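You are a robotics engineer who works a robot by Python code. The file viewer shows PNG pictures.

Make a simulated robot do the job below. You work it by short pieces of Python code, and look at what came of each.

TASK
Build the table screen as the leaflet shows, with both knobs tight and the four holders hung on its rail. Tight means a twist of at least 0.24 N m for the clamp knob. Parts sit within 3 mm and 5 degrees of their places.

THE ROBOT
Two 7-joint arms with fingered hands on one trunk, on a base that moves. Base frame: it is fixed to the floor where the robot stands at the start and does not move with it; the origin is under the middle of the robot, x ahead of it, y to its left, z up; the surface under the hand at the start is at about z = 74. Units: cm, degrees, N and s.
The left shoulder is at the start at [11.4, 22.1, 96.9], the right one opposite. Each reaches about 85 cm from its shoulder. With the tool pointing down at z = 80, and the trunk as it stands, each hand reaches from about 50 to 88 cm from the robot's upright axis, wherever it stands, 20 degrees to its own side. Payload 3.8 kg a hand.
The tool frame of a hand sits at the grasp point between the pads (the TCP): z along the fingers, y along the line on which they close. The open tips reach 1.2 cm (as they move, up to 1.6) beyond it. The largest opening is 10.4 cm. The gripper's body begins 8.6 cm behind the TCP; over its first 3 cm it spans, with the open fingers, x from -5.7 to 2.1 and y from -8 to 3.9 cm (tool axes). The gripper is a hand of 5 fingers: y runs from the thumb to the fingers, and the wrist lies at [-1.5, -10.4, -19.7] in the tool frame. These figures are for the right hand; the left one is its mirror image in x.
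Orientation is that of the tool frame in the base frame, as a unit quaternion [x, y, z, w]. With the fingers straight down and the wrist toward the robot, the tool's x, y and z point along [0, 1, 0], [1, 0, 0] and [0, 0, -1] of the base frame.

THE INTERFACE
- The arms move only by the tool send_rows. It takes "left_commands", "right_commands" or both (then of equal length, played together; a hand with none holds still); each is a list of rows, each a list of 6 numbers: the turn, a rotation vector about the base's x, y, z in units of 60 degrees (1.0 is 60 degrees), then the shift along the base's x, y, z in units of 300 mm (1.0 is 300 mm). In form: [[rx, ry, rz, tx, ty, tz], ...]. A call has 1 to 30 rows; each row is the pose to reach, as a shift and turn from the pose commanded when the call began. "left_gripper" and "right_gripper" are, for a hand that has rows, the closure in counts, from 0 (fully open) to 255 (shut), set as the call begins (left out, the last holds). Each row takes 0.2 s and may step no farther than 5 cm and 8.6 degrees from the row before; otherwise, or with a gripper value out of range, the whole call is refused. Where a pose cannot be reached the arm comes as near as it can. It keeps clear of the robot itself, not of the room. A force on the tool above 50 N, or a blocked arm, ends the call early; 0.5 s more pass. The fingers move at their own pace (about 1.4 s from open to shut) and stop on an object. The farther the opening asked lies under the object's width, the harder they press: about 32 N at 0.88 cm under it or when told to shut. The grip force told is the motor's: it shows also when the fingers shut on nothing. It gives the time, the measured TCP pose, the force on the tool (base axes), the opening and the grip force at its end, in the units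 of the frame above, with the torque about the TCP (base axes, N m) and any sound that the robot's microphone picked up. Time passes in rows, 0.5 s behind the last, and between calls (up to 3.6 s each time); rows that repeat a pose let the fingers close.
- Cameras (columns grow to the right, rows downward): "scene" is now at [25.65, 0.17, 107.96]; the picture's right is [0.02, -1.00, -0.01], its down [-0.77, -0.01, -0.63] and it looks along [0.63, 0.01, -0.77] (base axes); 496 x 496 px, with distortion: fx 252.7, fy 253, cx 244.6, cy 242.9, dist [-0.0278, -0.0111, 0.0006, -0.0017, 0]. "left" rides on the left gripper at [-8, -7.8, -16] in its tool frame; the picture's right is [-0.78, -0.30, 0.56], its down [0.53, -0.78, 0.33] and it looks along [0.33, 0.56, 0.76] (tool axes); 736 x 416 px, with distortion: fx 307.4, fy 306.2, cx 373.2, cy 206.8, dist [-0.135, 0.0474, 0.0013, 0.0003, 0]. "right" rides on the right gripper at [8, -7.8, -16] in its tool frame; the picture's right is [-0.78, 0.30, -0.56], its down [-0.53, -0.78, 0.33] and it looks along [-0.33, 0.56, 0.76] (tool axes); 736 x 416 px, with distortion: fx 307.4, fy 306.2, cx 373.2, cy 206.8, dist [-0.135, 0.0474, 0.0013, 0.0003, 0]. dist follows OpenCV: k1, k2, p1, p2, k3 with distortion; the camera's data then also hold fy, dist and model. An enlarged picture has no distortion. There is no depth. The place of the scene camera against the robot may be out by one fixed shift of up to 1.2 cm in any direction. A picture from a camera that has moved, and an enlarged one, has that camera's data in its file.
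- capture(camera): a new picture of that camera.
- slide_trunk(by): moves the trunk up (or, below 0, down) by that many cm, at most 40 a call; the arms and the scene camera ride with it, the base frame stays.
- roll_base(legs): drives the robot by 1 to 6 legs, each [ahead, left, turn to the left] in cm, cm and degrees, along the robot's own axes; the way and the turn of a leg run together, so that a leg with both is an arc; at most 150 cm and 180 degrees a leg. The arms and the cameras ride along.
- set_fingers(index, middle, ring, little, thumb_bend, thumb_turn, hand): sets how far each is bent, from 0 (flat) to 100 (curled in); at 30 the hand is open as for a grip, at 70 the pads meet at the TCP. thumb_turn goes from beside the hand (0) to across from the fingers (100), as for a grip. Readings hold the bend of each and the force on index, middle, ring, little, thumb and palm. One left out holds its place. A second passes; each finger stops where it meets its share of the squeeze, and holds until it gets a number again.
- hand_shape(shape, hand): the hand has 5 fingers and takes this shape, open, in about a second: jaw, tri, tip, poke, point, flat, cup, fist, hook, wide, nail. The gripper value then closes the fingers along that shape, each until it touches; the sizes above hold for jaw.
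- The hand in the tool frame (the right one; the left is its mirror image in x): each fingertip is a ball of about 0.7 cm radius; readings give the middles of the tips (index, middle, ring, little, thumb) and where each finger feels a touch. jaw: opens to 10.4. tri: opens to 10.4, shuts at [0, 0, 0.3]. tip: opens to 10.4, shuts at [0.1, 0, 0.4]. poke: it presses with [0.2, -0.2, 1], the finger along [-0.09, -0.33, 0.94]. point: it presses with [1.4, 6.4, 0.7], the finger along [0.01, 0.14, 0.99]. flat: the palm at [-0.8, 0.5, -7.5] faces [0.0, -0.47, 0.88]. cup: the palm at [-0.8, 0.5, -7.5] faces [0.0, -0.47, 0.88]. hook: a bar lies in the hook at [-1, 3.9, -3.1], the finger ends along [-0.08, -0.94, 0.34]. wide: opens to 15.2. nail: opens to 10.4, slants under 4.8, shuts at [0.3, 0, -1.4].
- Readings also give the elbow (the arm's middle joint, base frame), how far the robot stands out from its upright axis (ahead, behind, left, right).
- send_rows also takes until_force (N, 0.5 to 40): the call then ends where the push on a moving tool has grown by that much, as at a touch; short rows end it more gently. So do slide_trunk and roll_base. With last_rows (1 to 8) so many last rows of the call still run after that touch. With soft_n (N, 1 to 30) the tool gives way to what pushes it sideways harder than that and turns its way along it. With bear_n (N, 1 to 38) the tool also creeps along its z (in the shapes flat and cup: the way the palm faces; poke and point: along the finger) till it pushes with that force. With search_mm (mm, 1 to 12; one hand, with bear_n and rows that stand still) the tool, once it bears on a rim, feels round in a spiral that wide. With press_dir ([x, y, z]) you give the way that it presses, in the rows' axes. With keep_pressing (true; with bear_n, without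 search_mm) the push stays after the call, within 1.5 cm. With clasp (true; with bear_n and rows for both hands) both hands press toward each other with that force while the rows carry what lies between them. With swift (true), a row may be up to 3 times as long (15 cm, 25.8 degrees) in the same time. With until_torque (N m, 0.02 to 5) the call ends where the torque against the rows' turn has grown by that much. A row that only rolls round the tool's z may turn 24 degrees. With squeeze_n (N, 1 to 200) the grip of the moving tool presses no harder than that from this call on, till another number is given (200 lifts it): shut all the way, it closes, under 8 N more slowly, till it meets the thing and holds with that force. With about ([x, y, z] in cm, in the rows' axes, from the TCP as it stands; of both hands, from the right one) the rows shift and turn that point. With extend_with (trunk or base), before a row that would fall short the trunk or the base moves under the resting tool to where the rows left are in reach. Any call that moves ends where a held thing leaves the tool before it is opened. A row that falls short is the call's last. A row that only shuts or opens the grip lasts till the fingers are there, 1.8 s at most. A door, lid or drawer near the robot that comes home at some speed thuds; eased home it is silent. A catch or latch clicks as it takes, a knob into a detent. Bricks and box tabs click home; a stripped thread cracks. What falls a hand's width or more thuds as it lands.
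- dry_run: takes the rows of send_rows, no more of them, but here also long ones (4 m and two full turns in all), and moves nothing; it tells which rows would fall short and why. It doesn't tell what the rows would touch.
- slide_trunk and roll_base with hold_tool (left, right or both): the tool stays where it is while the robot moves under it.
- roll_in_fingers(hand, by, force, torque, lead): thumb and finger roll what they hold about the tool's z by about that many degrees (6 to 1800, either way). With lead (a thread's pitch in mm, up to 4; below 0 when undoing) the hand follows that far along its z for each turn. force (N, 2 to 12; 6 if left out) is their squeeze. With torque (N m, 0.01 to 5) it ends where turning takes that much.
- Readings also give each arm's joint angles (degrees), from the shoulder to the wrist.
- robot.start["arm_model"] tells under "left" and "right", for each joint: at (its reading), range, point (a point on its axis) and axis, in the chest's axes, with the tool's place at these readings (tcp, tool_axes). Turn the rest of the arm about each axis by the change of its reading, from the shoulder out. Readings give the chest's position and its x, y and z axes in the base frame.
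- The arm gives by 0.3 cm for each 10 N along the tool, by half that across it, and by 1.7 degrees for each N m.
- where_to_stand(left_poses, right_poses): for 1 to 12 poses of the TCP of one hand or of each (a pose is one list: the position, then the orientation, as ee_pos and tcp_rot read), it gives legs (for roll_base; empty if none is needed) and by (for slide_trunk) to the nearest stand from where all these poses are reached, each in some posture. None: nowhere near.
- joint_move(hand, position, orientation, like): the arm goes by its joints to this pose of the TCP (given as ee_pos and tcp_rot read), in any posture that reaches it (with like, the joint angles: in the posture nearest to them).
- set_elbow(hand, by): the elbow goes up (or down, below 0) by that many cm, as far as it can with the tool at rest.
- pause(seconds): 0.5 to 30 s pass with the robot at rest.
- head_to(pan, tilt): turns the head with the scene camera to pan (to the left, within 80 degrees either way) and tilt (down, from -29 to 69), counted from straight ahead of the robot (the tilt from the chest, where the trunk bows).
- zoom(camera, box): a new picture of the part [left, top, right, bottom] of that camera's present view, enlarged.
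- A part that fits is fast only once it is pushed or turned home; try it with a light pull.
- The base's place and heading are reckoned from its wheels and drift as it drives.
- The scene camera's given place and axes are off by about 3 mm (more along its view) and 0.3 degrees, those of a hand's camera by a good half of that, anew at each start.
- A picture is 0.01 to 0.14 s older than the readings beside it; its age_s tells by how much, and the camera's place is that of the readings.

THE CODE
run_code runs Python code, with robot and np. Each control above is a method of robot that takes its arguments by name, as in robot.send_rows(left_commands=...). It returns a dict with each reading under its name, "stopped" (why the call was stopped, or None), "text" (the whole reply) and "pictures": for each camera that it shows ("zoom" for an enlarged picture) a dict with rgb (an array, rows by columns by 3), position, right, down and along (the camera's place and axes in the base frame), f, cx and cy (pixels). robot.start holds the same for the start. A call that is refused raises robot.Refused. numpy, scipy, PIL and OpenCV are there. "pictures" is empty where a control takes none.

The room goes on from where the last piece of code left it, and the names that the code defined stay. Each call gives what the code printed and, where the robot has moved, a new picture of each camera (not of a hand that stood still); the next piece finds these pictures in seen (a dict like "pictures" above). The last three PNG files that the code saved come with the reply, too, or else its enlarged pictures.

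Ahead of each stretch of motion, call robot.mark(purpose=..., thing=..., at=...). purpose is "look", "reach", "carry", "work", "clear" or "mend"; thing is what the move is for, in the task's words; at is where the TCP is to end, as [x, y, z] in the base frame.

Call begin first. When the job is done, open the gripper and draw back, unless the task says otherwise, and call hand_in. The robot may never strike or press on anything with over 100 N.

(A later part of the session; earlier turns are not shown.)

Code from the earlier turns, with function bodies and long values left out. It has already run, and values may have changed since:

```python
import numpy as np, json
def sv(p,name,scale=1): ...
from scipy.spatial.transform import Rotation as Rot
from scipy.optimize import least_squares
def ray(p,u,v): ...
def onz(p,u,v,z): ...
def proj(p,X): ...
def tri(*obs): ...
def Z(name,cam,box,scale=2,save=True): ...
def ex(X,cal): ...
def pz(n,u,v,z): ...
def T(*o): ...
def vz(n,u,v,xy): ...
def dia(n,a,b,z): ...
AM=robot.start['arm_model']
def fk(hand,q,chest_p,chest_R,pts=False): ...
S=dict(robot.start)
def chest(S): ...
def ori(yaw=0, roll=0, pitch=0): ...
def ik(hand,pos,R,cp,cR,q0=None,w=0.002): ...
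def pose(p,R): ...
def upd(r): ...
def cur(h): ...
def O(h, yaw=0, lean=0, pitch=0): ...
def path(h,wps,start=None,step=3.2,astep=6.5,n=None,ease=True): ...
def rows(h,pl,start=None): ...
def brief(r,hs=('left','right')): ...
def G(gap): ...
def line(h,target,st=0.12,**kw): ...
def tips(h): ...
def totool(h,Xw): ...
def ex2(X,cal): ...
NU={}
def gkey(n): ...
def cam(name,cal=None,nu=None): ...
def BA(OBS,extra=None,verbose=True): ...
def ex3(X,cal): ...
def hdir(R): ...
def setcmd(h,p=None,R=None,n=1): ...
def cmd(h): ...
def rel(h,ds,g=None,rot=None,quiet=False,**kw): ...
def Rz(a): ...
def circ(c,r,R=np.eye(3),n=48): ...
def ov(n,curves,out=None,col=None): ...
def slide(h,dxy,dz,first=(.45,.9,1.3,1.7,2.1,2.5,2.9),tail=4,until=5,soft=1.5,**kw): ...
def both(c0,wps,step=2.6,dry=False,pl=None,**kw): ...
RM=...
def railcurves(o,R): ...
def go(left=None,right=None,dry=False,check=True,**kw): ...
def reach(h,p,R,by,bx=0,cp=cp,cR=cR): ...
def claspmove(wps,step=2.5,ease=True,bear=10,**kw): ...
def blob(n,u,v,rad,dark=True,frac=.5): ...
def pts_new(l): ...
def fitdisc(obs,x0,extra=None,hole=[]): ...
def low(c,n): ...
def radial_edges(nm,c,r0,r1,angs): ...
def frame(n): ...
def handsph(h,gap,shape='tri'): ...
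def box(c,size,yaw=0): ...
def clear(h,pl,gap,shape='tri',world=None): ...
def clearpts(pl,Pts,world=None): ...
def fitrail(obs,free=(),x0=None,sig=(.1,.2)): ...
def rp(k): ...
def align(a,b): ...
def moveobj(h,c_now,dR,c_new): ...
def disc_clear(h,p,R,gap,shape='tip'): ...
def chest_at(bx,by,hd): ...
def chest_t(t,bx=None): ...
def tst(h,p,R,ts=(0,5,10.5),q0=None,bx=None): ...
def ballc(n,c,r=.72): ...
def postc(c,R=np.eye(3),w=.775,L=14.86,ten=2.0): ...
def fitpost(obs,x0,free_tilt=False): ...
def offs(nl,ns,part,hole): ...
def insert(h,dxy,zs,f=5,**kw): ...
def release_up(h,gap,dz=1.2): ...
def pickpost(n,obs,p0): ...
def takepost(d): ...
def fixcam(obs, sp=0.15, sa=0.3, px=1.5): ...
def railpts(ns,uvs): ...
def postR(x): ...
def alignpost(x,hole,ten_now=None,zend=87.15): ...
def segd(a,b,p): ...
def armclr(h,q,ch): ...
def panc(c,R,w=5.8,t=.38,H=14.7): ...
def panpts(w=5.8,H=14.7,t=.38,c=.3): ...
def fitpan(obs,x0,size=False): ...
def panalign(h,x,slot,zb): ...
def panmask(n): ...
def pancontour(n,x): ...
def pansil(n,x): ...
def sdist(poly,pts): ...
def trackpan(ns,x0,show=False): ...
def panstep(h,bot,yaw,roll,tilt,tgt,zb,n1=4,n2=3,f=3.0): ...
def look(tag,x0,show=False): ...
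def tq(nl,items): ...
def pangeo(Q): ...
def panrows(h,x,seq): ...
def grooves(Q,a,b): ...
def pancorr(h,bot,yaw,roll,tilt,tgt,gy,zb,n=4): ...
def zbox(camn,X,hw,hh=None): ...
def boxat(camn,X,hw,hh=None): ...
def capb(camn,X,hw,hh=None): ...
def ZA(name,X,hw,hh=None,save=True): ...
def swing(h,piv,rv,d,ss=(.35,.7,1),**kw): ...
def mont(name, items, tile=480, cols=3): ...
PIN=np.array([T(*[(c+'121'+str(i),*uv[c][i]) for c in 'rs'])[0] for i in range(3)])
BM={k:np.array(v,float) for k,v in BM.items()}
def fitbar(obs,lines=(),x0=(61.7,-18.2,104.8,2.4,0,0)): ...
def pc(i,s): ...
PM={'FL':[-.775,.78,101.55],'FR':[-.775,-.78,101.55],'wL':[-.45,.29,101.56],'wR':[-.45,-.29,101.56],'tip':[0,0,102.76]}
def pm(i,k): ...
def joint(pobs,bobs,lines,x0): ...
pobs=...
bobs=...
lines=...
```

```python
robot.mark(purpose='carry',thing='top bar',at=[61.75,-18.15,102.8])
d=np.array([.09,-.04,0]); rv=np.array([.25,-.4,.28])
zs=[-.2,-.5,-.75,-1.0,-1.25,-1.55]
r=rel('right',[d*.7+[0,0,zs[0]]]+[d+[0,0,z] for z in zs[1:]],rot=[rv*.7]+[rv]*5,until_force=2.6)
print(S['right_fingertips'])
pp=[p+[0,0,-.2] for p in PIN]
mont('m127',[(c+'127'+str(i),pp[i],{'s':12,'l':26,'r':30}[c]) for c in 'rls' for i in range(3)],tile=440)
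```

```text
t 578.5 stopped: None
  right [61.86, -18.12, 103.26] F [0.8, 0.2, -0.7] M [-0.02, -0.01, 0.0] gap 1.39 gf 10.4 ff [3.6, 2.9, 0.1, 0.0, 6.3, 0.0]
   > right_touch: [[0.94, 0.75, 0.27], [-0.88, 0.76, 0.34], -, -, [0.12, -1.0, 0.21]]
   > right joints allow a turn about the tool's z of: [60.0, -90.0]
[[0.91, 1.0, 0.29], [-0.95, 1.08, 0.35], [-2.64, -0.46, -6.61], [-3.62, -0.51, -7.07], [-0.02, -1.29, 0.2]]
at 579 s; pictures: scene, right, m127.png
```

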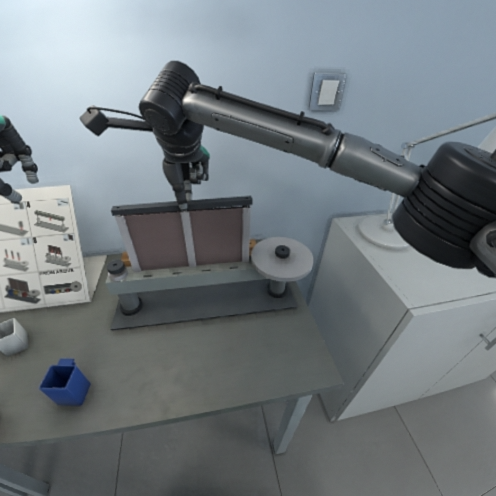

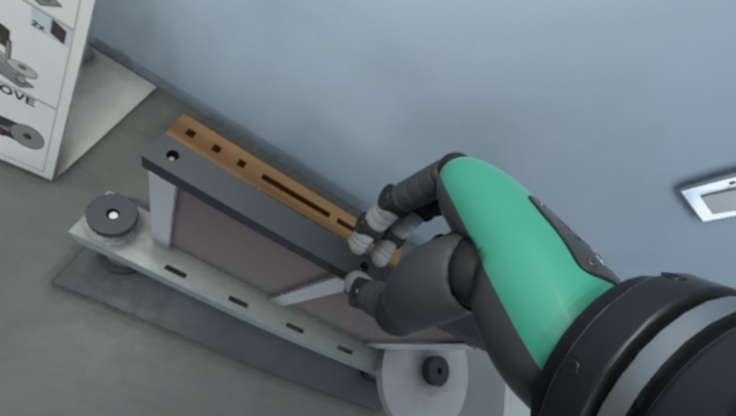

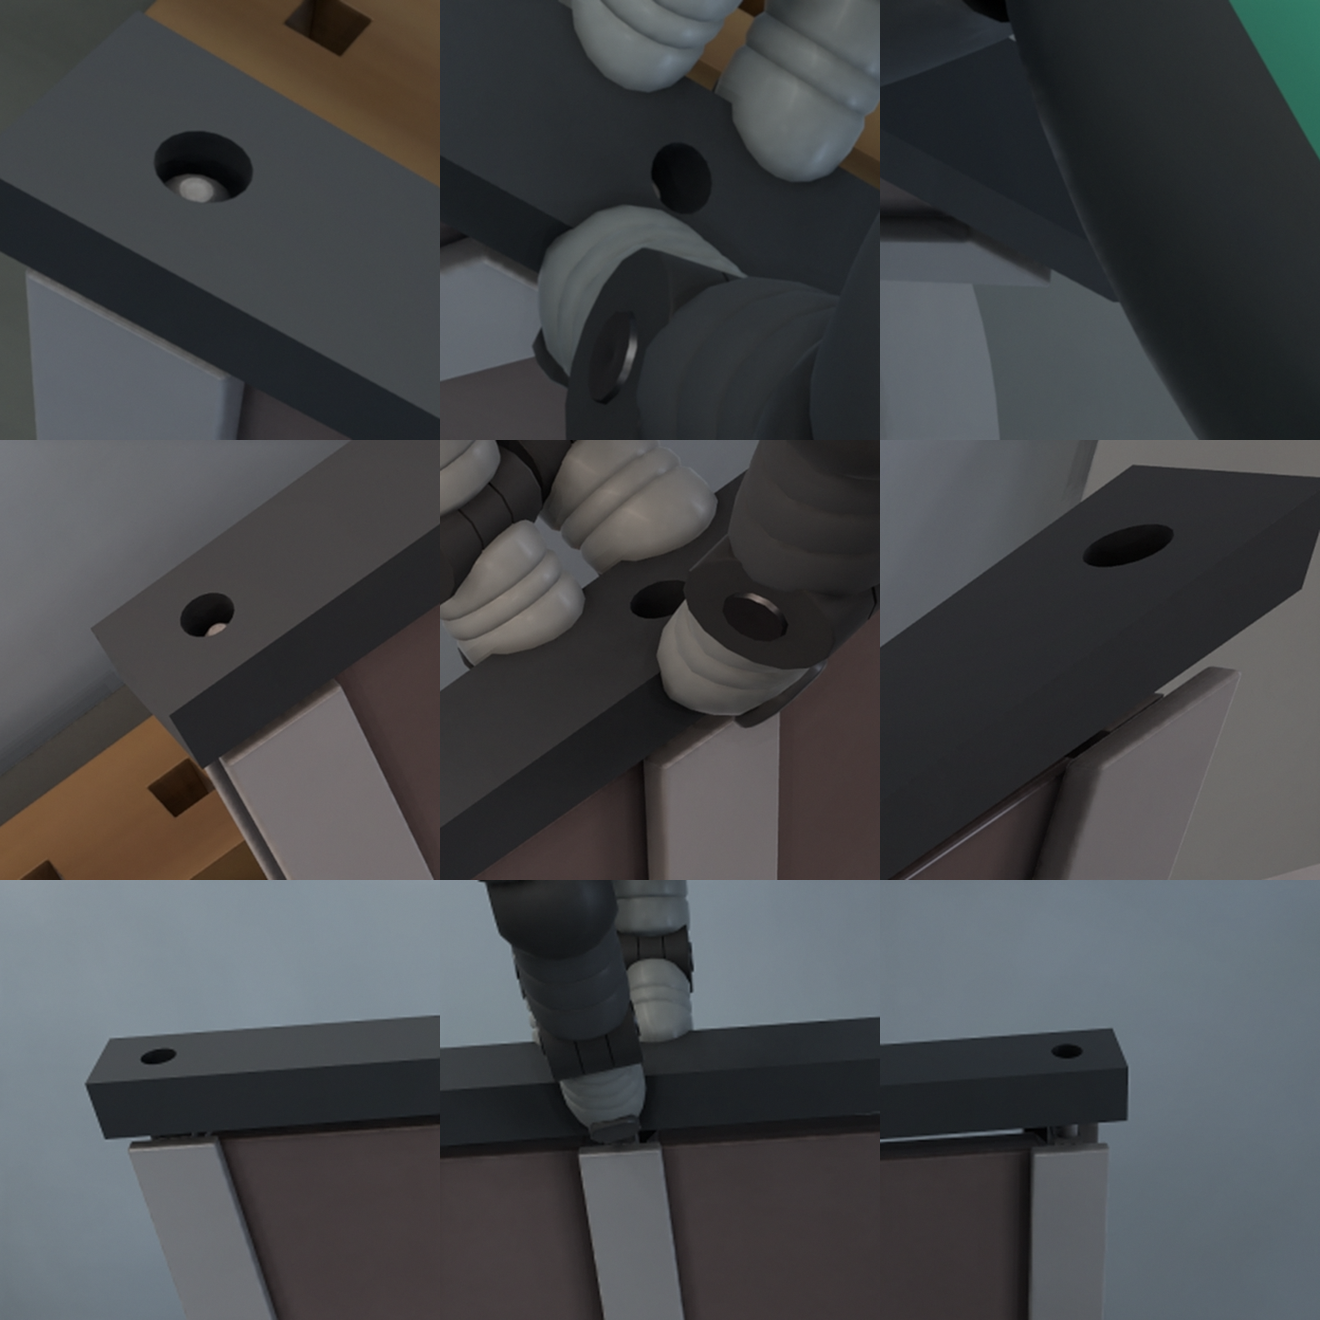

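```python
robot.mark(purpose='work',thing='top bar',at=[61.8,-18.15,102.6])
rv=np.array([.9,0,0])
r=rel('right',[[0,0,-.15],[0,0,-.35],[0,0,-.55],[0,0,-.75],[0,0,-.9]],rot=[rv*.4,rv*.8,rv,rv,rv],until_force=4)
print(S['right_fingertips'])
pp=[p+[0,0,-.5] for p in PIN]
mont('m128',[(c+'128'+str(i),pp[i],{'s':12,'l':26,'r':30}[c]) for c in 'ls' for i in range(3)],tile=440)
```

```text
t 580.2 stopped: stopped in row 5 (right hand): the force on the tool changed by as much as was asked; the commanded pose now lies on the row's line, as far along as the tool got
  right [61.9, -18.22, 102.78] F [-0.1, 0.2, 1.2] M [-0.01, -0.01, -0.04] gap 1.36 gf 10.3 ff [4.0, 3.1, 0.0, 0.0, 7.2, 0.1]
   > right_touch: [[0.86, 0.77, 0.32], [-0.74, 0.77, 0.3], -, -, [0.02, -1.06, 0.23]]
   > right joints allow a turn about the tool's z of: [70.0, -100.0]
   > stopped in row 5 (right hand): the force on the tool changed by as much as was asked; the commanded pose now lies on the row's line, as far along as the tool got
[[0.91, 1.0, 0.29], [-0.95, 1.08, 0.35], [-2.64, -0.46, -6.61], [-3.62, -0.51, -7.07], [-0.02, -1.29, 0.2]]
at 580 s; pictures: scene, right, m128.png
```

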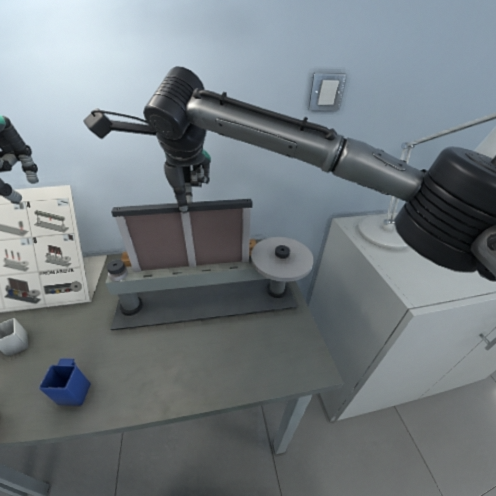

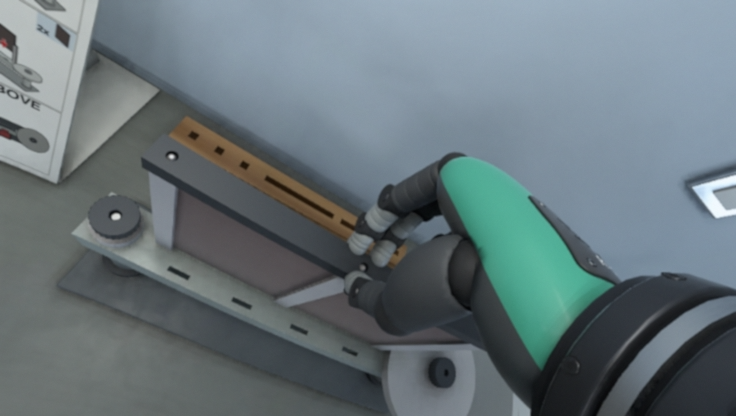

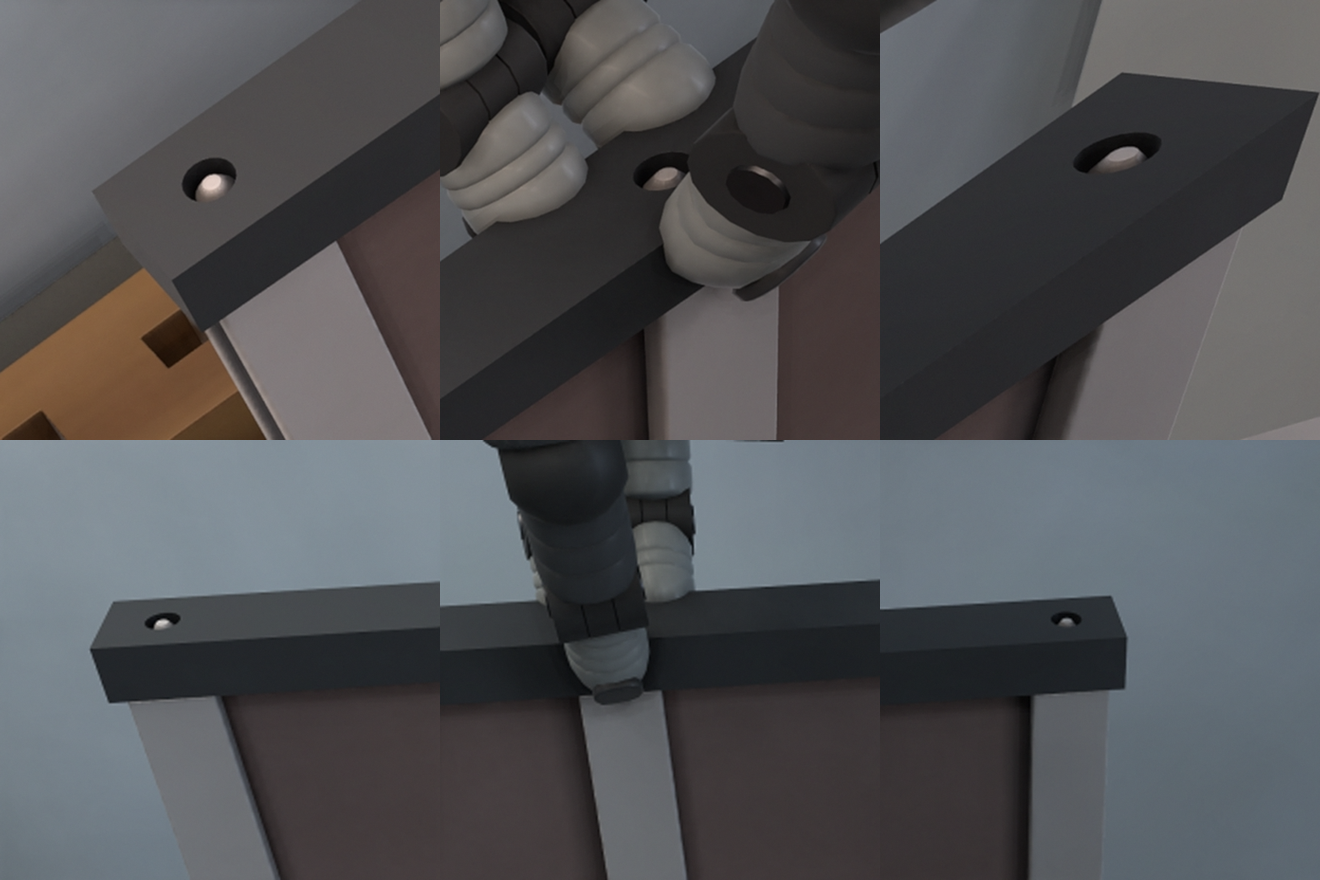

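```python
Rp_=O('right',35,0,10); pk=np.array([50,-46,102.])
campos=pk+Rp_@[8,-7.8,-16]; al=Rp_@[-.33,.56,.76]; rt=Rp_@[-.78,.3,-.56]; dn=Rp_@[-.53,-.78,.33]
for k in range(1,5):
    v=rp('slot%d'%k)-campos; print(np.round([373+307*(v@rt)/(v@al),207+307*(v@dn)/(v@al)]),end=' ')
print(campos)
robot.mark(purpose='clear',thing='top bar',at=list(pk))
r=release_up('right',3.6,1.6)
p,R=cmd('right')
r=go(right=[(p+[-.3,0,2.5],R),((55,-27,107),O('right',15,0,4)),(pk,Rp_)])
robot.mark(purpose='look',thing='holders',at=list(pk))
r=upd(robot.head_to(pan=32,tilt=34)); print(S.get('right_elbow'))
```

```text
[191.  27.] [216.  66.] [242. 105.] [268. 147.] [ 36.843 -45.446 116.402]
t 585.5 stopped: None
  right [50.09, -45.84, 102.01] F [-0.6, -0.3, -0.3] M [-0.01, 0.01, -0.02] gap 3.41 gf 0.1 ff [0.0, 0.1, 0.0, 0.1, 0.0, 0.0]
   > right joints allow a turn about the tool's z of: [160.0, -180.0]
  err right [0.09 0.16 0.01] 0.17 q [82.0, 82.5, -64.6, 120.8, 89.1, -52.4, 5.3]
[12.74, -72.98, 114.09]
at 587 s; pictures: scene, right
```

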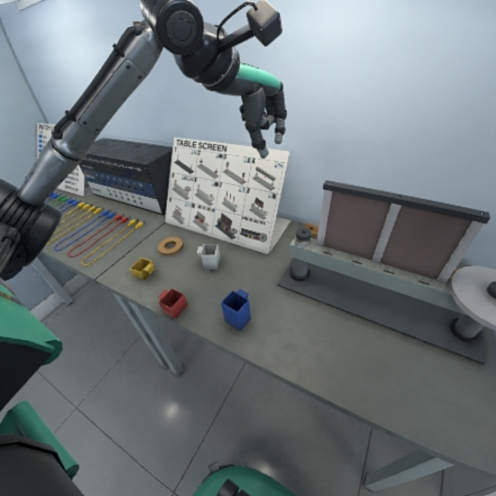

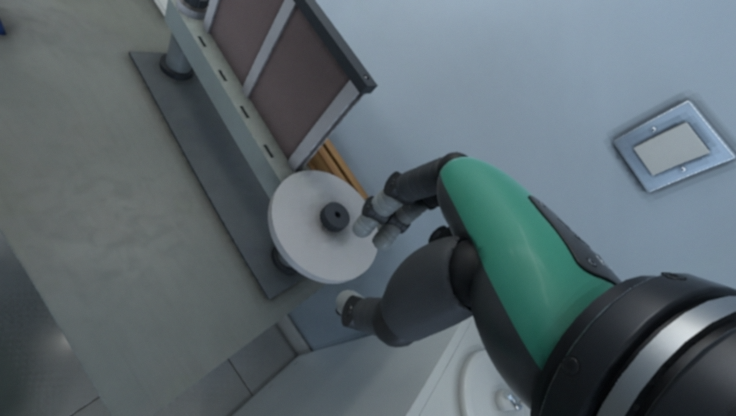

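```python
HP={'y':[39.8,38.5,76.5],'r':[36.2,21.3,77],'w':[52.5,22.8,78],'b':[40.1,5.5,79]}
mont('m129',[('s129'+k,HP[k],21 if k!='b' else 26) for k in 'yrwb'],tile=660,cols=2)
```

```text
at 587 s; pictures: m129.png
```

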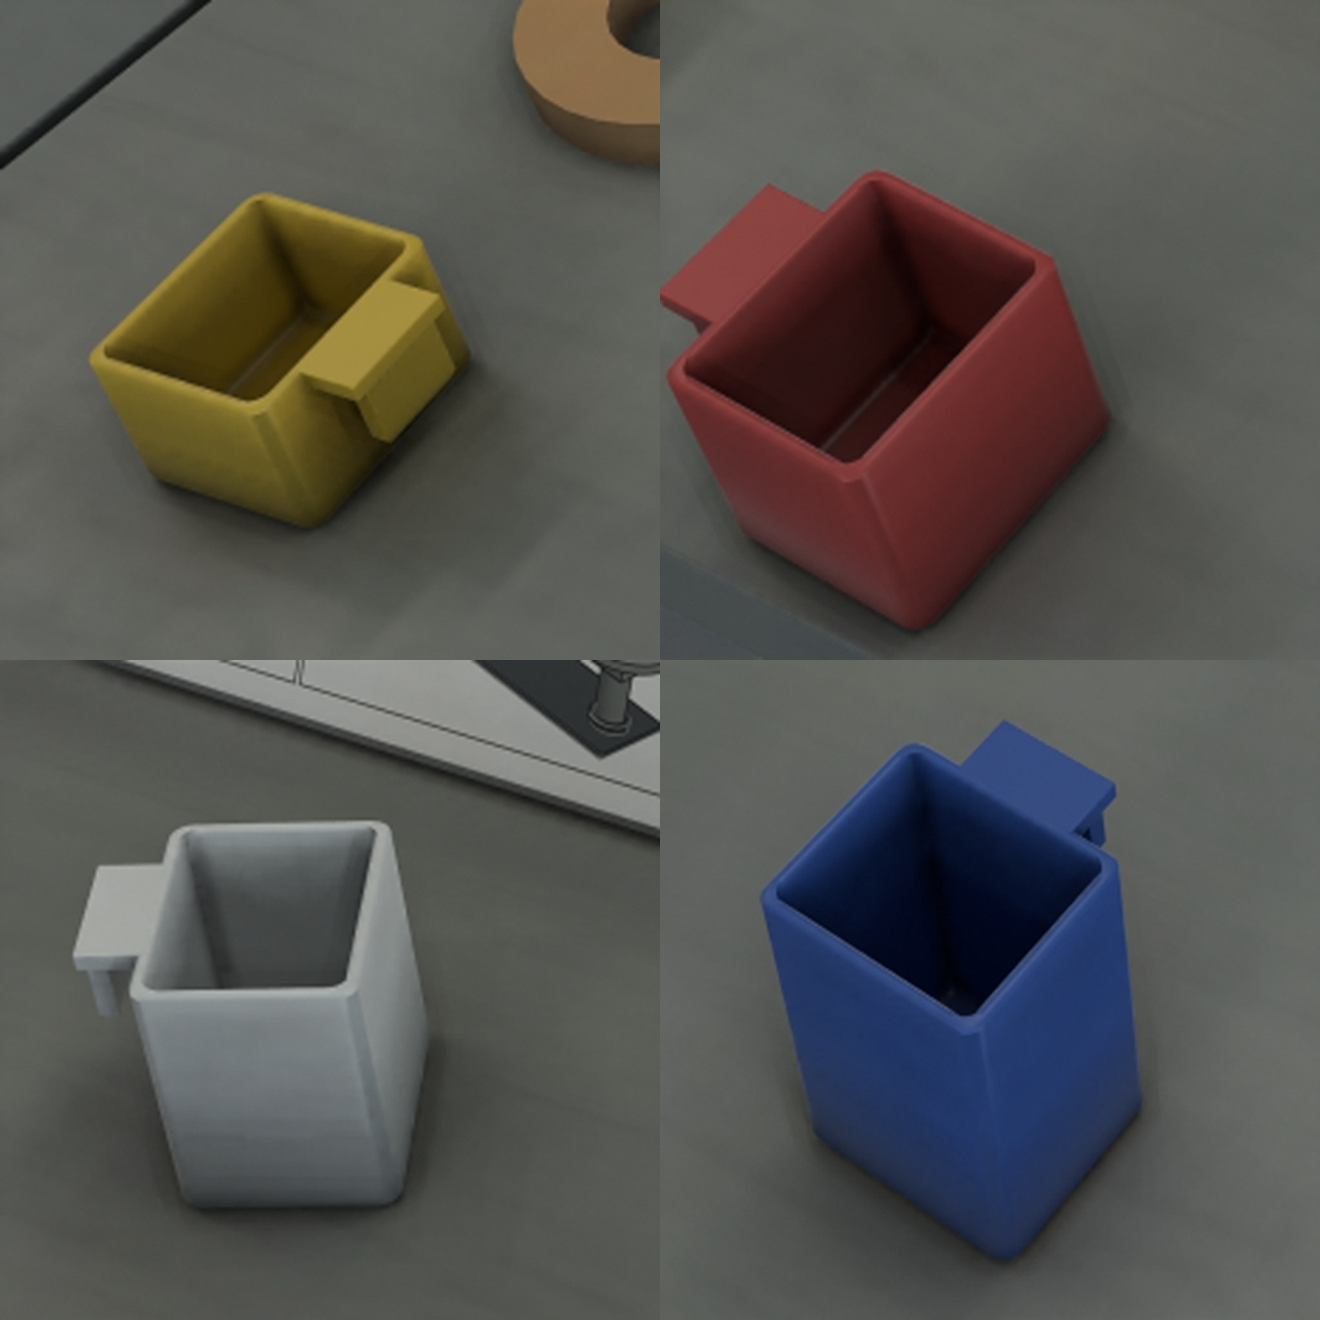

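```python
def hpts(W,D,Hh,Wt,Lt,zt,t=.26,c=.08):
    M={}
    for a,sa in (('F',-1),('B',1)):
        for b,sb in (('L',1),('R',-1)):
            M['i'+a+b]=[sa*(D-t),sb*(W-t),0]; M['b'+a+b]=[sa*(D-c),sb*(W-c),-Hh]; M['o'+a+b]=[sa*(D-c),sb*(W-c),0]
    for b,sb in (('L',1),('R',-1)):
        M['tB'+b]=[D,sb*Wt,zt]; M['tT'+b]=[D+Lt,sb*Wt,zt]
    return {k:np.array(v,float) for k,v in M.items()}
HO={'y':dict(iFL=(262,199),iFR=(104,353),iBL=(408,243),iBR=(250,403),tBL=(384,281),tTL=(437,294),tTR=(351,387),tBR=(300,372),bBR=(315,529),bFR=(152,479),bBL=(471,365)),
'r':dict(iBR=(876,180),iBL=(684,374),iFL=(848,465),iFR=(1038,262),tTR=(769,185),tBR=(823,211),tTL=(660,290),tBL=(711,320),bFL=(918,632),bBL=(745,536),bFR=(1111,422)),
'w':dict(iBR=(188,829),iBL=(146,988),iFL=(346,987),iFR=(374,826),tTR=(99,866),tBR=(163,864),tTL=(74,956),tBL=(139,955),bBL=(185,1206),bFL=(402,1206),bFR=(429,1045)),
'b':dict(iBL=(916,753),iBR=(1101,866),iFR=(968,1015),iFL=(777,895),tTL=(1003,721),tTR=(1115,784),tBL=(960,766),tBR=(1073,830),bFR=(1008,1264),bFL=(812,1136),bBR=(1142,1110))}
HF={}
for k,yw in zip('yrwb',(-90,90,120,-5)):
    c=cam('s129'+k)
    def res(x):
        M=hpts(*x[3:]); return np.ravel([proj(c,[np.r_[x[:2],74.1+x[5]]+Rz(x[2])@M[n]])[0]-np.array(uv) for n,uv in HO[k].items()])
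    s=least_squares(res,[*HP[k][:2],yw,2.3,2.0,5,1.27,1.45,0]); HF[k]=s.x; print(k,s.x.round(2),np.abs(s.fun).max().round(1))
x=HF['w']; o=np.r_[x[:2],74.1+x[5]]; Rw=Rz(x[2]); c=cam('s129w')
def onplane(c,uv,o,n):
    p0,d=ray(c,*uv); return p0+d*((o-p0)@n)/(d@n)
for nm,uv,yy in (('tab bottom',(77,969),x[6]),('tongue back bot',(100,1016),.95),('tongue front bot',(114,1016),.95)):
    print(nm,(Rw.T@(onplane(c,uv,o+Rw@[0,yy,0],Rw[:,1])-o)).round(2))
x=HF['y']; o=np.r_[x[:2],74.1+x[5]]; Rw=Rz(x[2]); c=cam('s129y')
for xx in (1.1,1.2,1.3):
  print([ (Rw.T@(onplane(c,uv,o+Rw@[x[4]+xx,0,0],Rw[:,0])-o)).round(2) for uv in ((388,443),(455,362),(367,400))])
```

```text
y [ 39.14  38.51 -80.78   2.47   2.11   3.43   1.25   1.28  -0.01] 4.3
r [34.71 21.12 91.59  2.48  2.08  4.42  1.26  1.24  0.11] 3.3
w [ 52.1   22.82 119.62   2.43   2.17   5.88   1.27   1.27  -0.03] 5.9
b [40.02  5.38 -5.16  2.42  2.13  7.61  1.28  1.25  0.03] 4.8
tab bottom [ 3.44  1.27 -0.38]
tongue back bot [ 3.36  0.95 -1.93]
tongue front bot [ 3.09  0.95 -1.93]
[array([ 3.21, -0.92, -1.97]), array([ 3.21,  1.15, -1.8 ]), array([ 3.21, -0.93, -0.75])]
[array([ 3.31, -0.99, -1.86]), array([ 3.31,  1.08, -1.69]), array([ 3.31, -1.  , -0.64])]
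[array([ 3.41, -1.05, -1.75]), array([ 3.41,  1.01, -1.58]), array([ 3.41, -1.06, -0.54])]
at 587 s; pictures: none, as the robot has not moved
```

```python
for k in range(1,5): print(rp('slot%d'%k).round(2))
print(RM)
```

```text
[58.97 -8.3  86.67]
[ 59.25 -14.76  86.67]
[ 59.52 -21.25  86.67]
[ 59.8  -27.74  86.67]
{'railH1': array([0., 0., 0.]), 'railH2': array([  0.   , -37.889,   0.   ]), 'railSq1': array([ 0.9  , -3.993,  0.   ]), 'railSq2': array([  0.91 , -16.464,   0.   ]), 'railSq3': array([  0.919, -28.934,   0.   ]), 'slot1': array([-1.399, -6.48 ,  0.   ]), 'slot2': array([ -1.391, -12.947,   0.   ]), 'slot3': array([ -1.393, -19.439,   0.   ]), 'slot4': array([ -1.388, -25.933,   0.   ]), 'railBL': array([2.283, 2.474, 0.   ]), 'railFL': array([-2.282,  2.468,  0.   ]), 'FRt': array([ -2.285, -40.37 ,   0.   ]), 'FRb': array([ -2.285, -40.37 ,  -3.97 ]), 'BRt': array([  2.285, -40.37 ,   0.   ]), 'BRb': array([  2.285, -40.37 ,  -3.97 ]), 'stud2': array([  0.  , -37.89,   2.34]), 'stud1': array([0.  , 0.  , 2.34])}
at 587 s; pictures: none, as the robot has not moved
```

```python
rng=np.random.default_rng(0)
def sweep(h,p,R,n=40,show=6):
    lo,hi=np.array(AM[h]['range']).T; ch=chest(S); out=[]
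    for i in range(n):
        q0=lo+(hi-lo)*rng.uniform(.1,.9,7); q,e,ea=ik(h,np.array(p,float),R,*ch,q0=q0,w=.0005)
        if e<.1 and ea<.5:
            _,_,o=fk(h,q,*ch,pts=True); out.append((np.minimum(q-lo,hi-q).min(),q,o[3]))
    out.sort(key=lambda a:-a[0])
    for m,q,el in out[:show]: print('  m%.0f'%m,q.round(0),'elbow',el.round(0))
    return out
print(S['left_joint angles'],S['left_elbow'])
py=[39.14,38.51,76.9]; ps=[56.05,-14.9,86.45]
print('A pick'); sweep('left',py,O('left',9.2,30));
print('A place'); sweep('left',ps,O('left',92.4,30));
print('B pick'); sweep('left',py,O('left',-170.8,-20),show=10);
print('B place'); sweep('left',ps,O('left',-87.6,-20));
```

```text
[72.2, 61.1, -33.1, 114.5, 66.3, -85.4, 36.1] [19.34, 24.76, 110.26]
A pick
  m52 [ 57.  87. -92.  57.  -4.  48. 120.] elbow [  8.  29. 112.]
  m52 [ -5.  62.  18.  57. 112. -62. -37.] elbow [  4.  26. 102.]
  m52 [ -4.  61.  19.  57. 110. -63. -36.] elbow [  4.  26. 101.]
  m52 [ 52.  87. -87.  57.  -5.  48. 120.] elbow [  8.  29. 112.]
  m51 [ -4.  60.  19.  57. 109. -64. -36.] elbow [  4.  26. 101.]
  m50 [ 31.  86. -64.  57.  -9.  48. 122.] elbow [  7.  29. 111.]
A place
  m19 [ 106.    7. -119.   86. -112.   96.    2.] elbow [ 34.   1. 117.]
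  m15 [ 102.    9. -115.   86. -117.  100.    0.] elbow [ 34.   2. 116.]
  m14 [ 100.   10. -113.   86. -119.  101.   -0.] elbow [ 34.   3. 115.]
  m13 [  99.   10. -111.   86. -120.  102.   -1.] elbow [ 34.   3. 114.]
  m11 [ 119.   -3. -136.   86.  -94.   82.    5.] elbow [ 33.  -3. 123.]
  m7 [  91.   13. -102.   86. -130.  108.   -5.] elbow [ 33.   4. 111.]
B pick
B place
  m50 [ 69.  41. -67.  94.  82. -55. -52.] elbow [ 26.  17. 104.]
  m50 [ 86.  44. -90.  94.  94. -43. -51.] elbow [ 27.  18. 110.]
  m50 [ 90.  44. -94.  94.  97. -41. -52.] elbow [ 27.  18. 111.]
  m47 [ 53.  32. -45.  94.  69. -68. -56.] elbow [24. 14. 98.]
  m45 [  60.   37.  -55.   94. -104.   61.  127.] elbow [ 25.  16. 101.]
  m44 [ 70.  42. -69.  94. -97.  53. 128.] elbow [ 26.  17. 105.]
at 587 s; pictures: none, as the robot has not moved
```

```python
for ln in (25,30,35):
    Ra=O('left',9.2,ln); Rb_=O('left',92.4,ln)
    wp=[((45,25,97),O('left',5,ln*.7,3)),((39.14,38.51,81),Ra),(py,Ra),((39.14,38.51,84),Ra),((45,15,94),O('left',45,ln)),((53,-12,92),O('left',88,ln)),((56.05,-14.9,89),Rb_),(ps,Rb_)]
    print(ln); go(left=wp,dry=True)
def cont(h,wps,q,start,every=4):
    lo,hi=np.array(AM[h]['range']).T; ch=chest(S); pl=path(h,wps,start=start)
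    for i,(p,R) in enumerate(pl):
        # keep away from limits
        def res(qq):
            pp,Rr=fk(h,qq,*ch); m=np.minimum(qq-lo,hi-qq)
            return np.r_[pp-p,np.degrees(Rot.from_matrix(Rr@R.T).as_rotvec())*.3,.002*(qq-q),.006*np.maximum(0,35-m)]
        s=least_squares(res,np.clip(q,lo+.01,hi-.01),bounds=(lo,hi),max_nfev=40); q=s.x
        if i%every==0 or i==len(pl)-1: print('  ',p.round(0),q.round(0),'m%.0f'%np.minimum(q-lo,hi-q).min(),'e%.2f'%np.linalg.norm(s.fun[:6]),fk(h,q,*ch,pts=True)[2][3].round(0))
    return q
Ra=O('left',9.2,30); Rb_=O('left',92.4,30)
wp=[((39.14,38.51,84),Ra),((45,15,94),O('left',45,30)),((53,-12,92),O('left',88,30)),((56.05,-14.9,89),Rb_),(ps,Rb_)]
print('flipped'); cont('left',wp,np.array([57,87,-92,57,-4,48,120.]),(np.array(py),Ra))
print('plain'); cont('left',wp,np.array([-5,62,18,57,112,-62,-37.]),(np.array(py),Ra));
```

```text
25
41 ['every row is in reach']
30
41 ['every row is in reach']
35
41 ['every row is in reach']
flipped
   [39. 39. 78.] [ 58.  89. -91.  60.  -7.  48. 122.] m50 e0.00 [  7.  29. 113.]
   [40. 36. 88.] [ 47. 106. -73.  84. -16.  36. 142.] m30 e0.00 [  2.  29. 119.]
   [43. 23. 93.] [ 18. 128. -47. 121.  20.  -1. 138.] m19 e0.00 [  3.  24. 131.]
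   [46. 10. 94.] [ 26.  98. -30. 137.  39. -61. 124.] m7 e0.00 [  6.  29. 118.]
   [49. -2. 93.] [  78.   54.  -80.  129.   32. -107.  146.] m8 e0.01 [ 23.  22. 109.]
   [ 54. -13.  92.] [  92.   21.  -95.  100.   48. -115.  171.] m0 e0.01 [ 33.   8. 112.]
   [ 56. -15.  86.] [  79.   14.  -88.   86.   34. -115.  166.] m0 e0.01 [ 32.   4. 106.]
plain
   [39. 39. 78.] [ -8.  63.  20.  60. 112. -62. -34.] m52 e0.00 [  3.  26. 102.]
   [40. 36. 88.] [-28.  60.  46.  83. 101. -61.  -8.] m38 e0.00 [ -1.  26. 103.]
   [43. 23. 93.] [-31.  53.  48. 121.  65. -59.  46.] m23 e0.00 [ -4.  24. 101.]
   [46. 10. 94.] [-10.  70.  14. 137.  34. -75. 103.] m7 e0.00 [  4.  27. 105.]
   [49. -2. 93.] [  72.   53.  -74.  129.   30. -108.  143.] m7 e0.01 [ 23.  22. 107.]
   [ 54. -13.  92.] [  92.   21.  -95.  100.   48. -115.  171.] m0 e0.01 [ 33.   8. 112.]
   [ 56. -15.  86.] [  79.   14.  -88.   86.   34. -115.  166.] m0 e0.01 [ 32.   4. 106.]
at 587 s; pictures: scene
```

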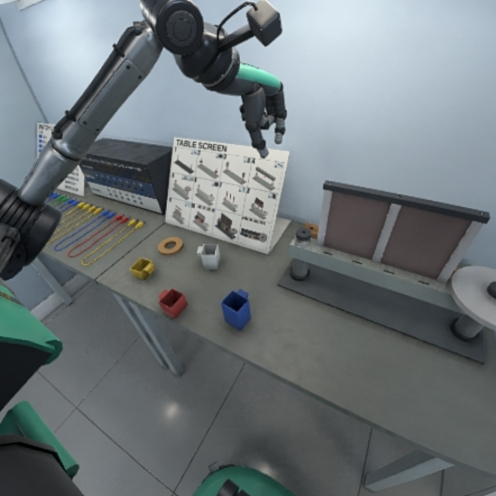

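```python
def bestm(h,p,R,q,ch=None):
    lo,hi=np.array(AM[h]['range']).T; ch=ch or chest(S)
    def res(qq):
        pp,Rr=fk(h,qq,*ch); m=np.minimum(qq-lo,hi-qq)
        return np.r_[pp-p,np.degrees(Rot.from_matrix(Rr@R.T).as_rotvec())*.3,.0002*(qq-q),.02*np.exp(-m/6)]
    s=least_squares(res,np.clip(q,lo+.01,hi-.01),bounds=(lo,hi),max_nfev=200); q=s.x
    return 'm%.0f e%.2f %s'%(np.minimum(q-lo,hi-q).min(),np.linalg.norm(s.fun[:6]),q.round(0))
q=np.array([79,14,-88,86,34,-113,166.])
for ln in (15,22,30):
    for pt in (0,-5,-10):
        for sk in (0,-5):
            print(ln,pt,sk,bestm('left',np.array([56.05,-14.9,88.5]),O('left',92.4+sk,ln,pt),q))
print('flipped pick', bestm('left',np.array(py),O('left',9.2,25),np.array([-30,45,50,57,-100,60,-160.])))
for dy in (-5,-10,-15):
    cp,cR=chest(S); print('base',dy,bestm('left',np.array([56.05,-14.9,88.5]),O('left',92.4,25,0),q,(cp+[0,dy,0],cR)))
for t in (20,25): print('trunk',t,bestm('left',np.array([56.05,-14.9,88.5]),O('left',92.4,25,0),q,(chest(S)[0]+[-1,0,t-14.8],chest(S)[1])))
```

```text
15 0 0 m8 e0.00 [  98.   10. -103.   76.   67. -107.  162.]
15 0 -5 m8 e0.00 [  97.   12. -102.   80.   63. -107.  158.]
15 -5 0 m8 e0.00 [  95.   14.  -97.   80.   63. -107.  160.]
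15 -5 -5 m9 e0.00 [  93.   16.  -96.   83.   60. -106.  156.]
15 -10 0 m9 e0.00 [  91.   18.  -91.   84.   60. -106.  159.]
15 -10 -5 m10 e0.00 [  90.   20.  -90.   86.   57. -105.  154.]
22 0 0 m5 e0.00 [  94.   12.  -99.   82.   57. -110.  167.]
22 0 -5 m7 e0.00 [  94.   14.  -99.   86.   55. -108.  164.]
22 -5 0 m7 e0.00 [  90.   16.  -94.   86.   54. -108.  165.]
22 -5 -5 m8 e0.00 [  90.   18.  -94.   89.   52. -107.  161.]
22 -10 0 m8 e0.00 [  87.   20.  -88.   90.   51. -107.  163.]
22 -10 -5 m10 e0.00 [  86.   22.  -88.   92.   49. -105.  159.]
30 0 0 m1 e0.00 [  87.   14.  -93.   87.   44. -114.  170.]
30 0 -5 m4 e0.00 [  87.   16.  -94.   91.   42. -111.  167.]
30 -5 0 m3 e0.00 [  84.   18.  -89.   91.   40. -112.  168.]
30 -5 -5 m6 e0.00 [  84.   20.  -90.   95.   39. -109.  165.]
30 -10 0 m6 e0.00 [  80.   21.  -84.   95.   38. -109.  165.]
30 -10 -5 m9 e0.00 [  81.   24.  -85.   98.   37. -106.  162.]
flipped pick m0 e5.90 [ -49.   72.   37.   88.  -90.   32. -172.]
base -5 m5 e0.00 [  91.   22.  -97.   91.   51. -110.  167.]
base -10 m7 e0.00 [  91.   31.  -97.   96.   49. -108.  164.]
base -15 m9 e0.00 [  90.   39.  -95.  100.   45. -106.  160.]
trunk 20 m6 e0.00 [  82.   11.  -93.   78.   42. -109.  165.]
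trunk 25 m9 e0.00 [  72.    9.  -88.   72.   31. -106.  162.]
at 587 s; pictures: none, as the robot has not moved
```

```python
Ra=O('left',9.2,24,-4)
robot.mark(purpose='reach',thing='yellow holder',at=[39.14,38.51,76.9])
r=go(left=[((46,26,99),O('left',5,18,0)),((40,37.5,85),Ra),((39.14,38.51,80.2),Ra)],lg=G(6.6))
print(S['left_fingertips'])
ZA('l130',[39.14,38,77],130,73); ZA('s130',[39.14,38.5,78],30)
```

```text
t 591.2 stopped: None
  left [39.05, 38.59, 80.24] F [0.3, -0.4, 0.1] M [-0.01, -0.02, 0.02] gap 6.74 gf 0.1 ff [0.1, 0.0, 0.0, 0.0, 0.0, 0.1]
   > left joints allow a turn about the tool's z of: [40.0, -150.0]
  err left [-0.09  0.08  0.04] 0.25 q [50.9, 93.2, -77.4, 66.9, 155.7, -45.0, -46.2]
[[0.02, 3.98, 0.35], [0.83, -0.39, -4.69], [2.51, -0.71, -5.51], [3.58, -0.81, -6.18], [-0.04, -4.09, 0.27]]
at 591 s; pictures: scene, left, l130.png, s130.png
```

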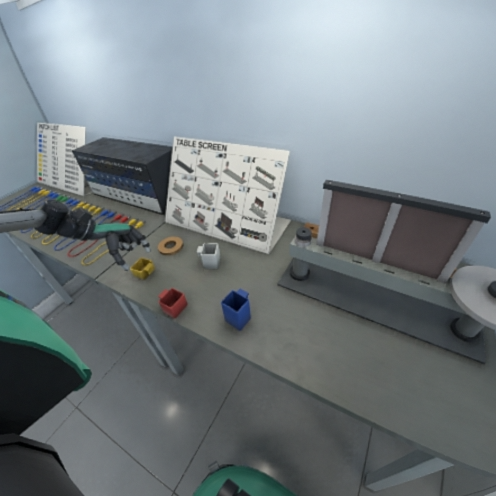

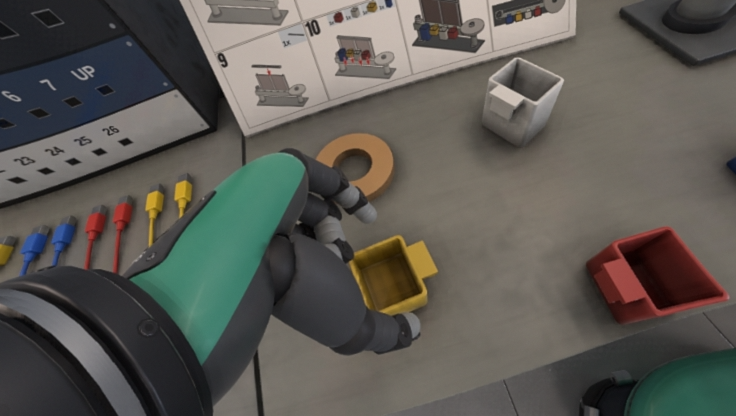

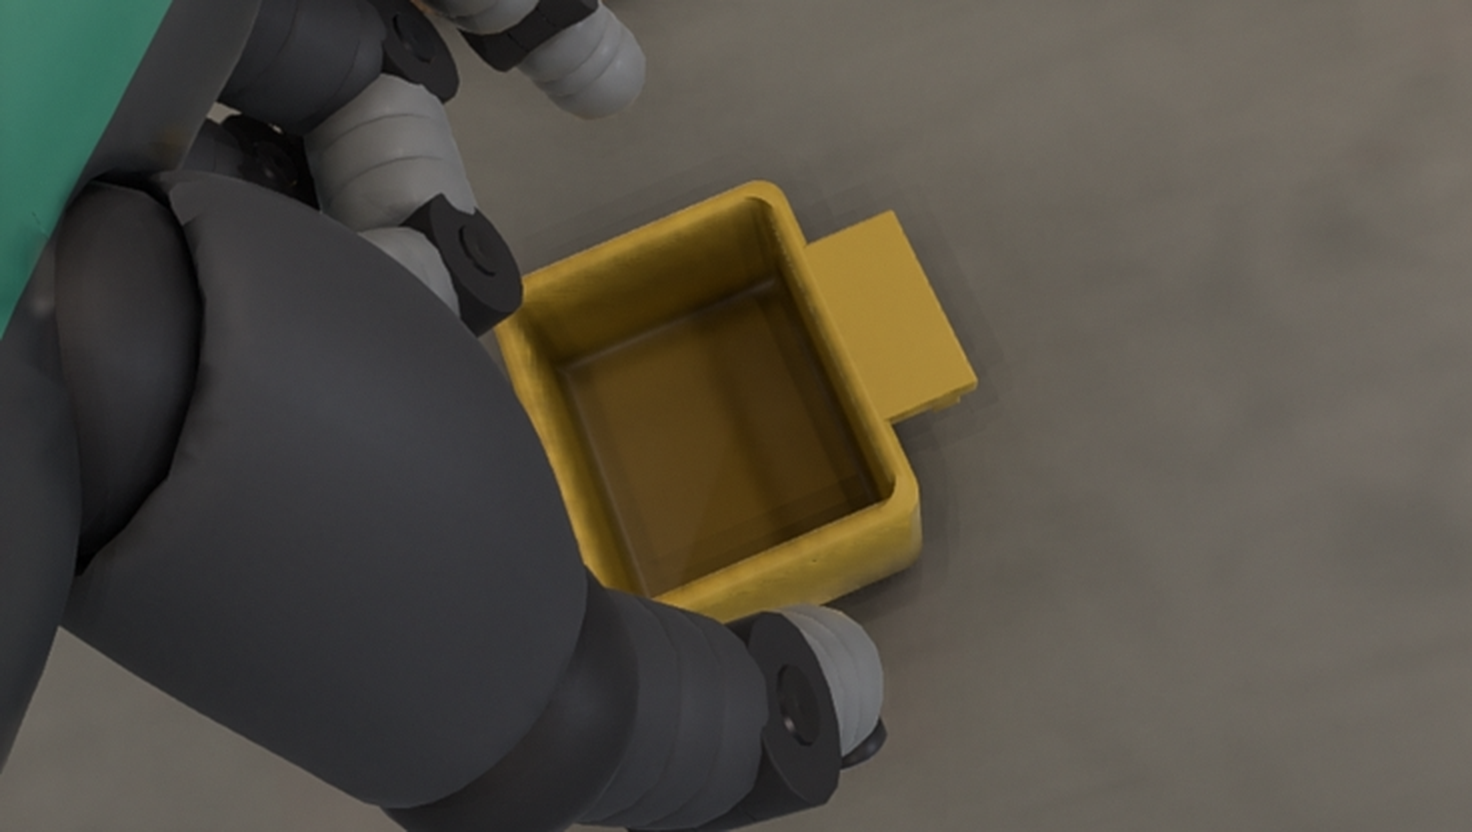

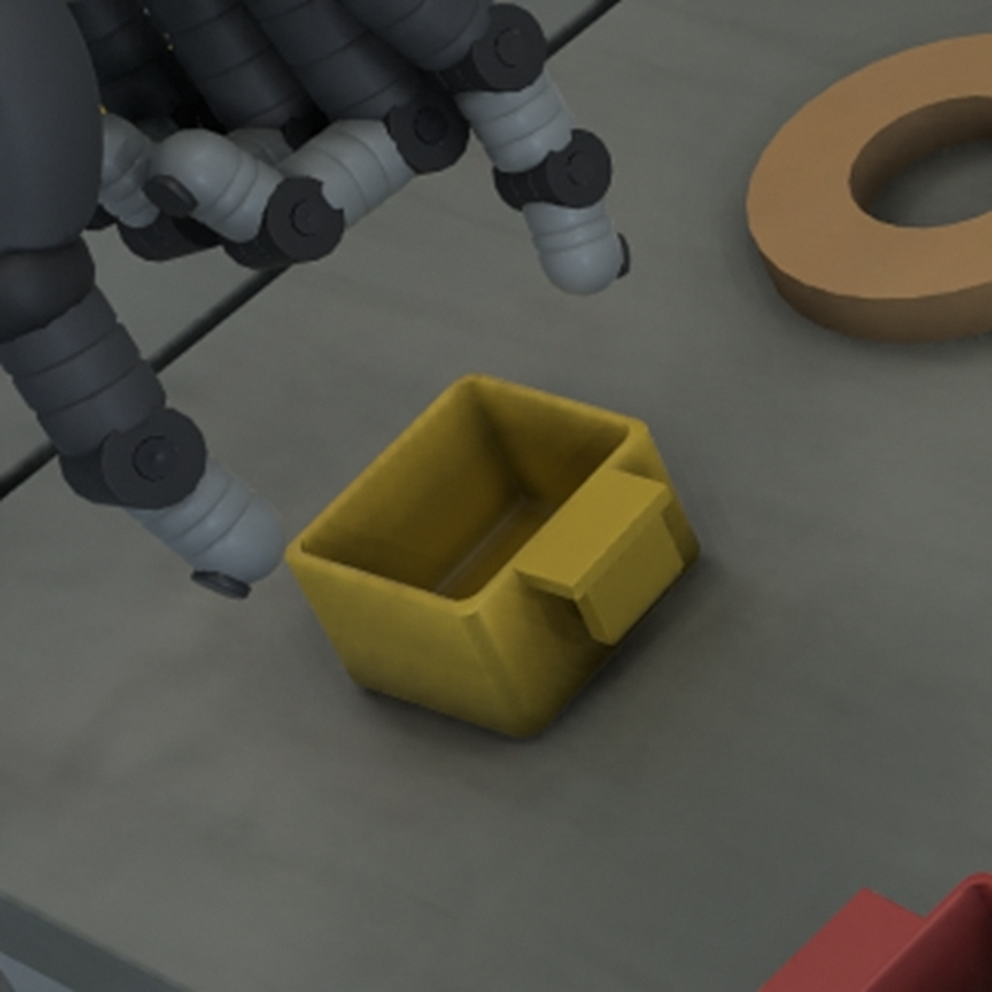

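```python
for k,a,b in (('tBL',(806,245),(616,469)),('tTL',(892,210),(670,485)),('tTR',(977,381),(572,586)),('tBR',(888,420),(515,570))):
    X,e=T(('l130',)+a,('s130',)+b); print(k,X.round(2),e)
x=HF['y']; z=77.5; Rw=Rz(x[2]); o=np.r_[x[:2],z]
for nm,uv in (('tBL',(806,245)),('tTL',(892,210)),('tTR',(977,381)),('tBR',(888,420)),('outL',(530,274)),('outL',(735,184)),('inL',(745,201)),('inR',(655,597)),('inR',(880,500)),('outB',(790,208)),('outB',(908,462)),('inB',(893,478)),('outF',(497,335)),('outF',(560,490))):
    print(nm,(Rw.T@(pz('l130',*uv,z)-o)).round(2))
print(tips('left').round(2))
ZA('l130w',[52.1,22.8,78],80,45); ZA('l130r',[34.7,21.1,77],90,51)
```

```text
tBL [40.8  36.58 77.4 ] [0.05, 0.05]
tTL [40.98 35.33 77.45] [0.05, 0.05]
tTR [38.42 34.91 77.5 ] [0.04, 0.04]
tBR [38.19 36.13 77.49] [0.03, 0.03]
tBL [2.15 1.24 0.  ]
tTL [3.41 1.24 0.  ]
tTR [ 3.43 -1.32  0.  ]
tBR [ 2.19 -1.35  0.  ]
outL [-1.48  2.37  0.  ]
outL [1.61 2.46 0.  ]
inL [1.64 2.17 0.  ]
inR [-1.35 -2.27  0.  ]
inR [ 1.69 -2.23  0.  ]
outB [2.16 1.82 0.  ]
outB [ 2.2  -1.93  0.  ]
inB [ 1.95 -2.04  0.  ]
outF [-2.18  1.73  0.  ]
outF [-2.04 -0.57  0.  ]
[[42.98 39.   79.67]
 [38.55 41.23 84.19]
 [37.98 43.04 84.27]
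 [37.73 44.27 84.45]
 [35.01 37.9  80.27]]
at 591 s; pictures: l130w.png, l130r.png
```

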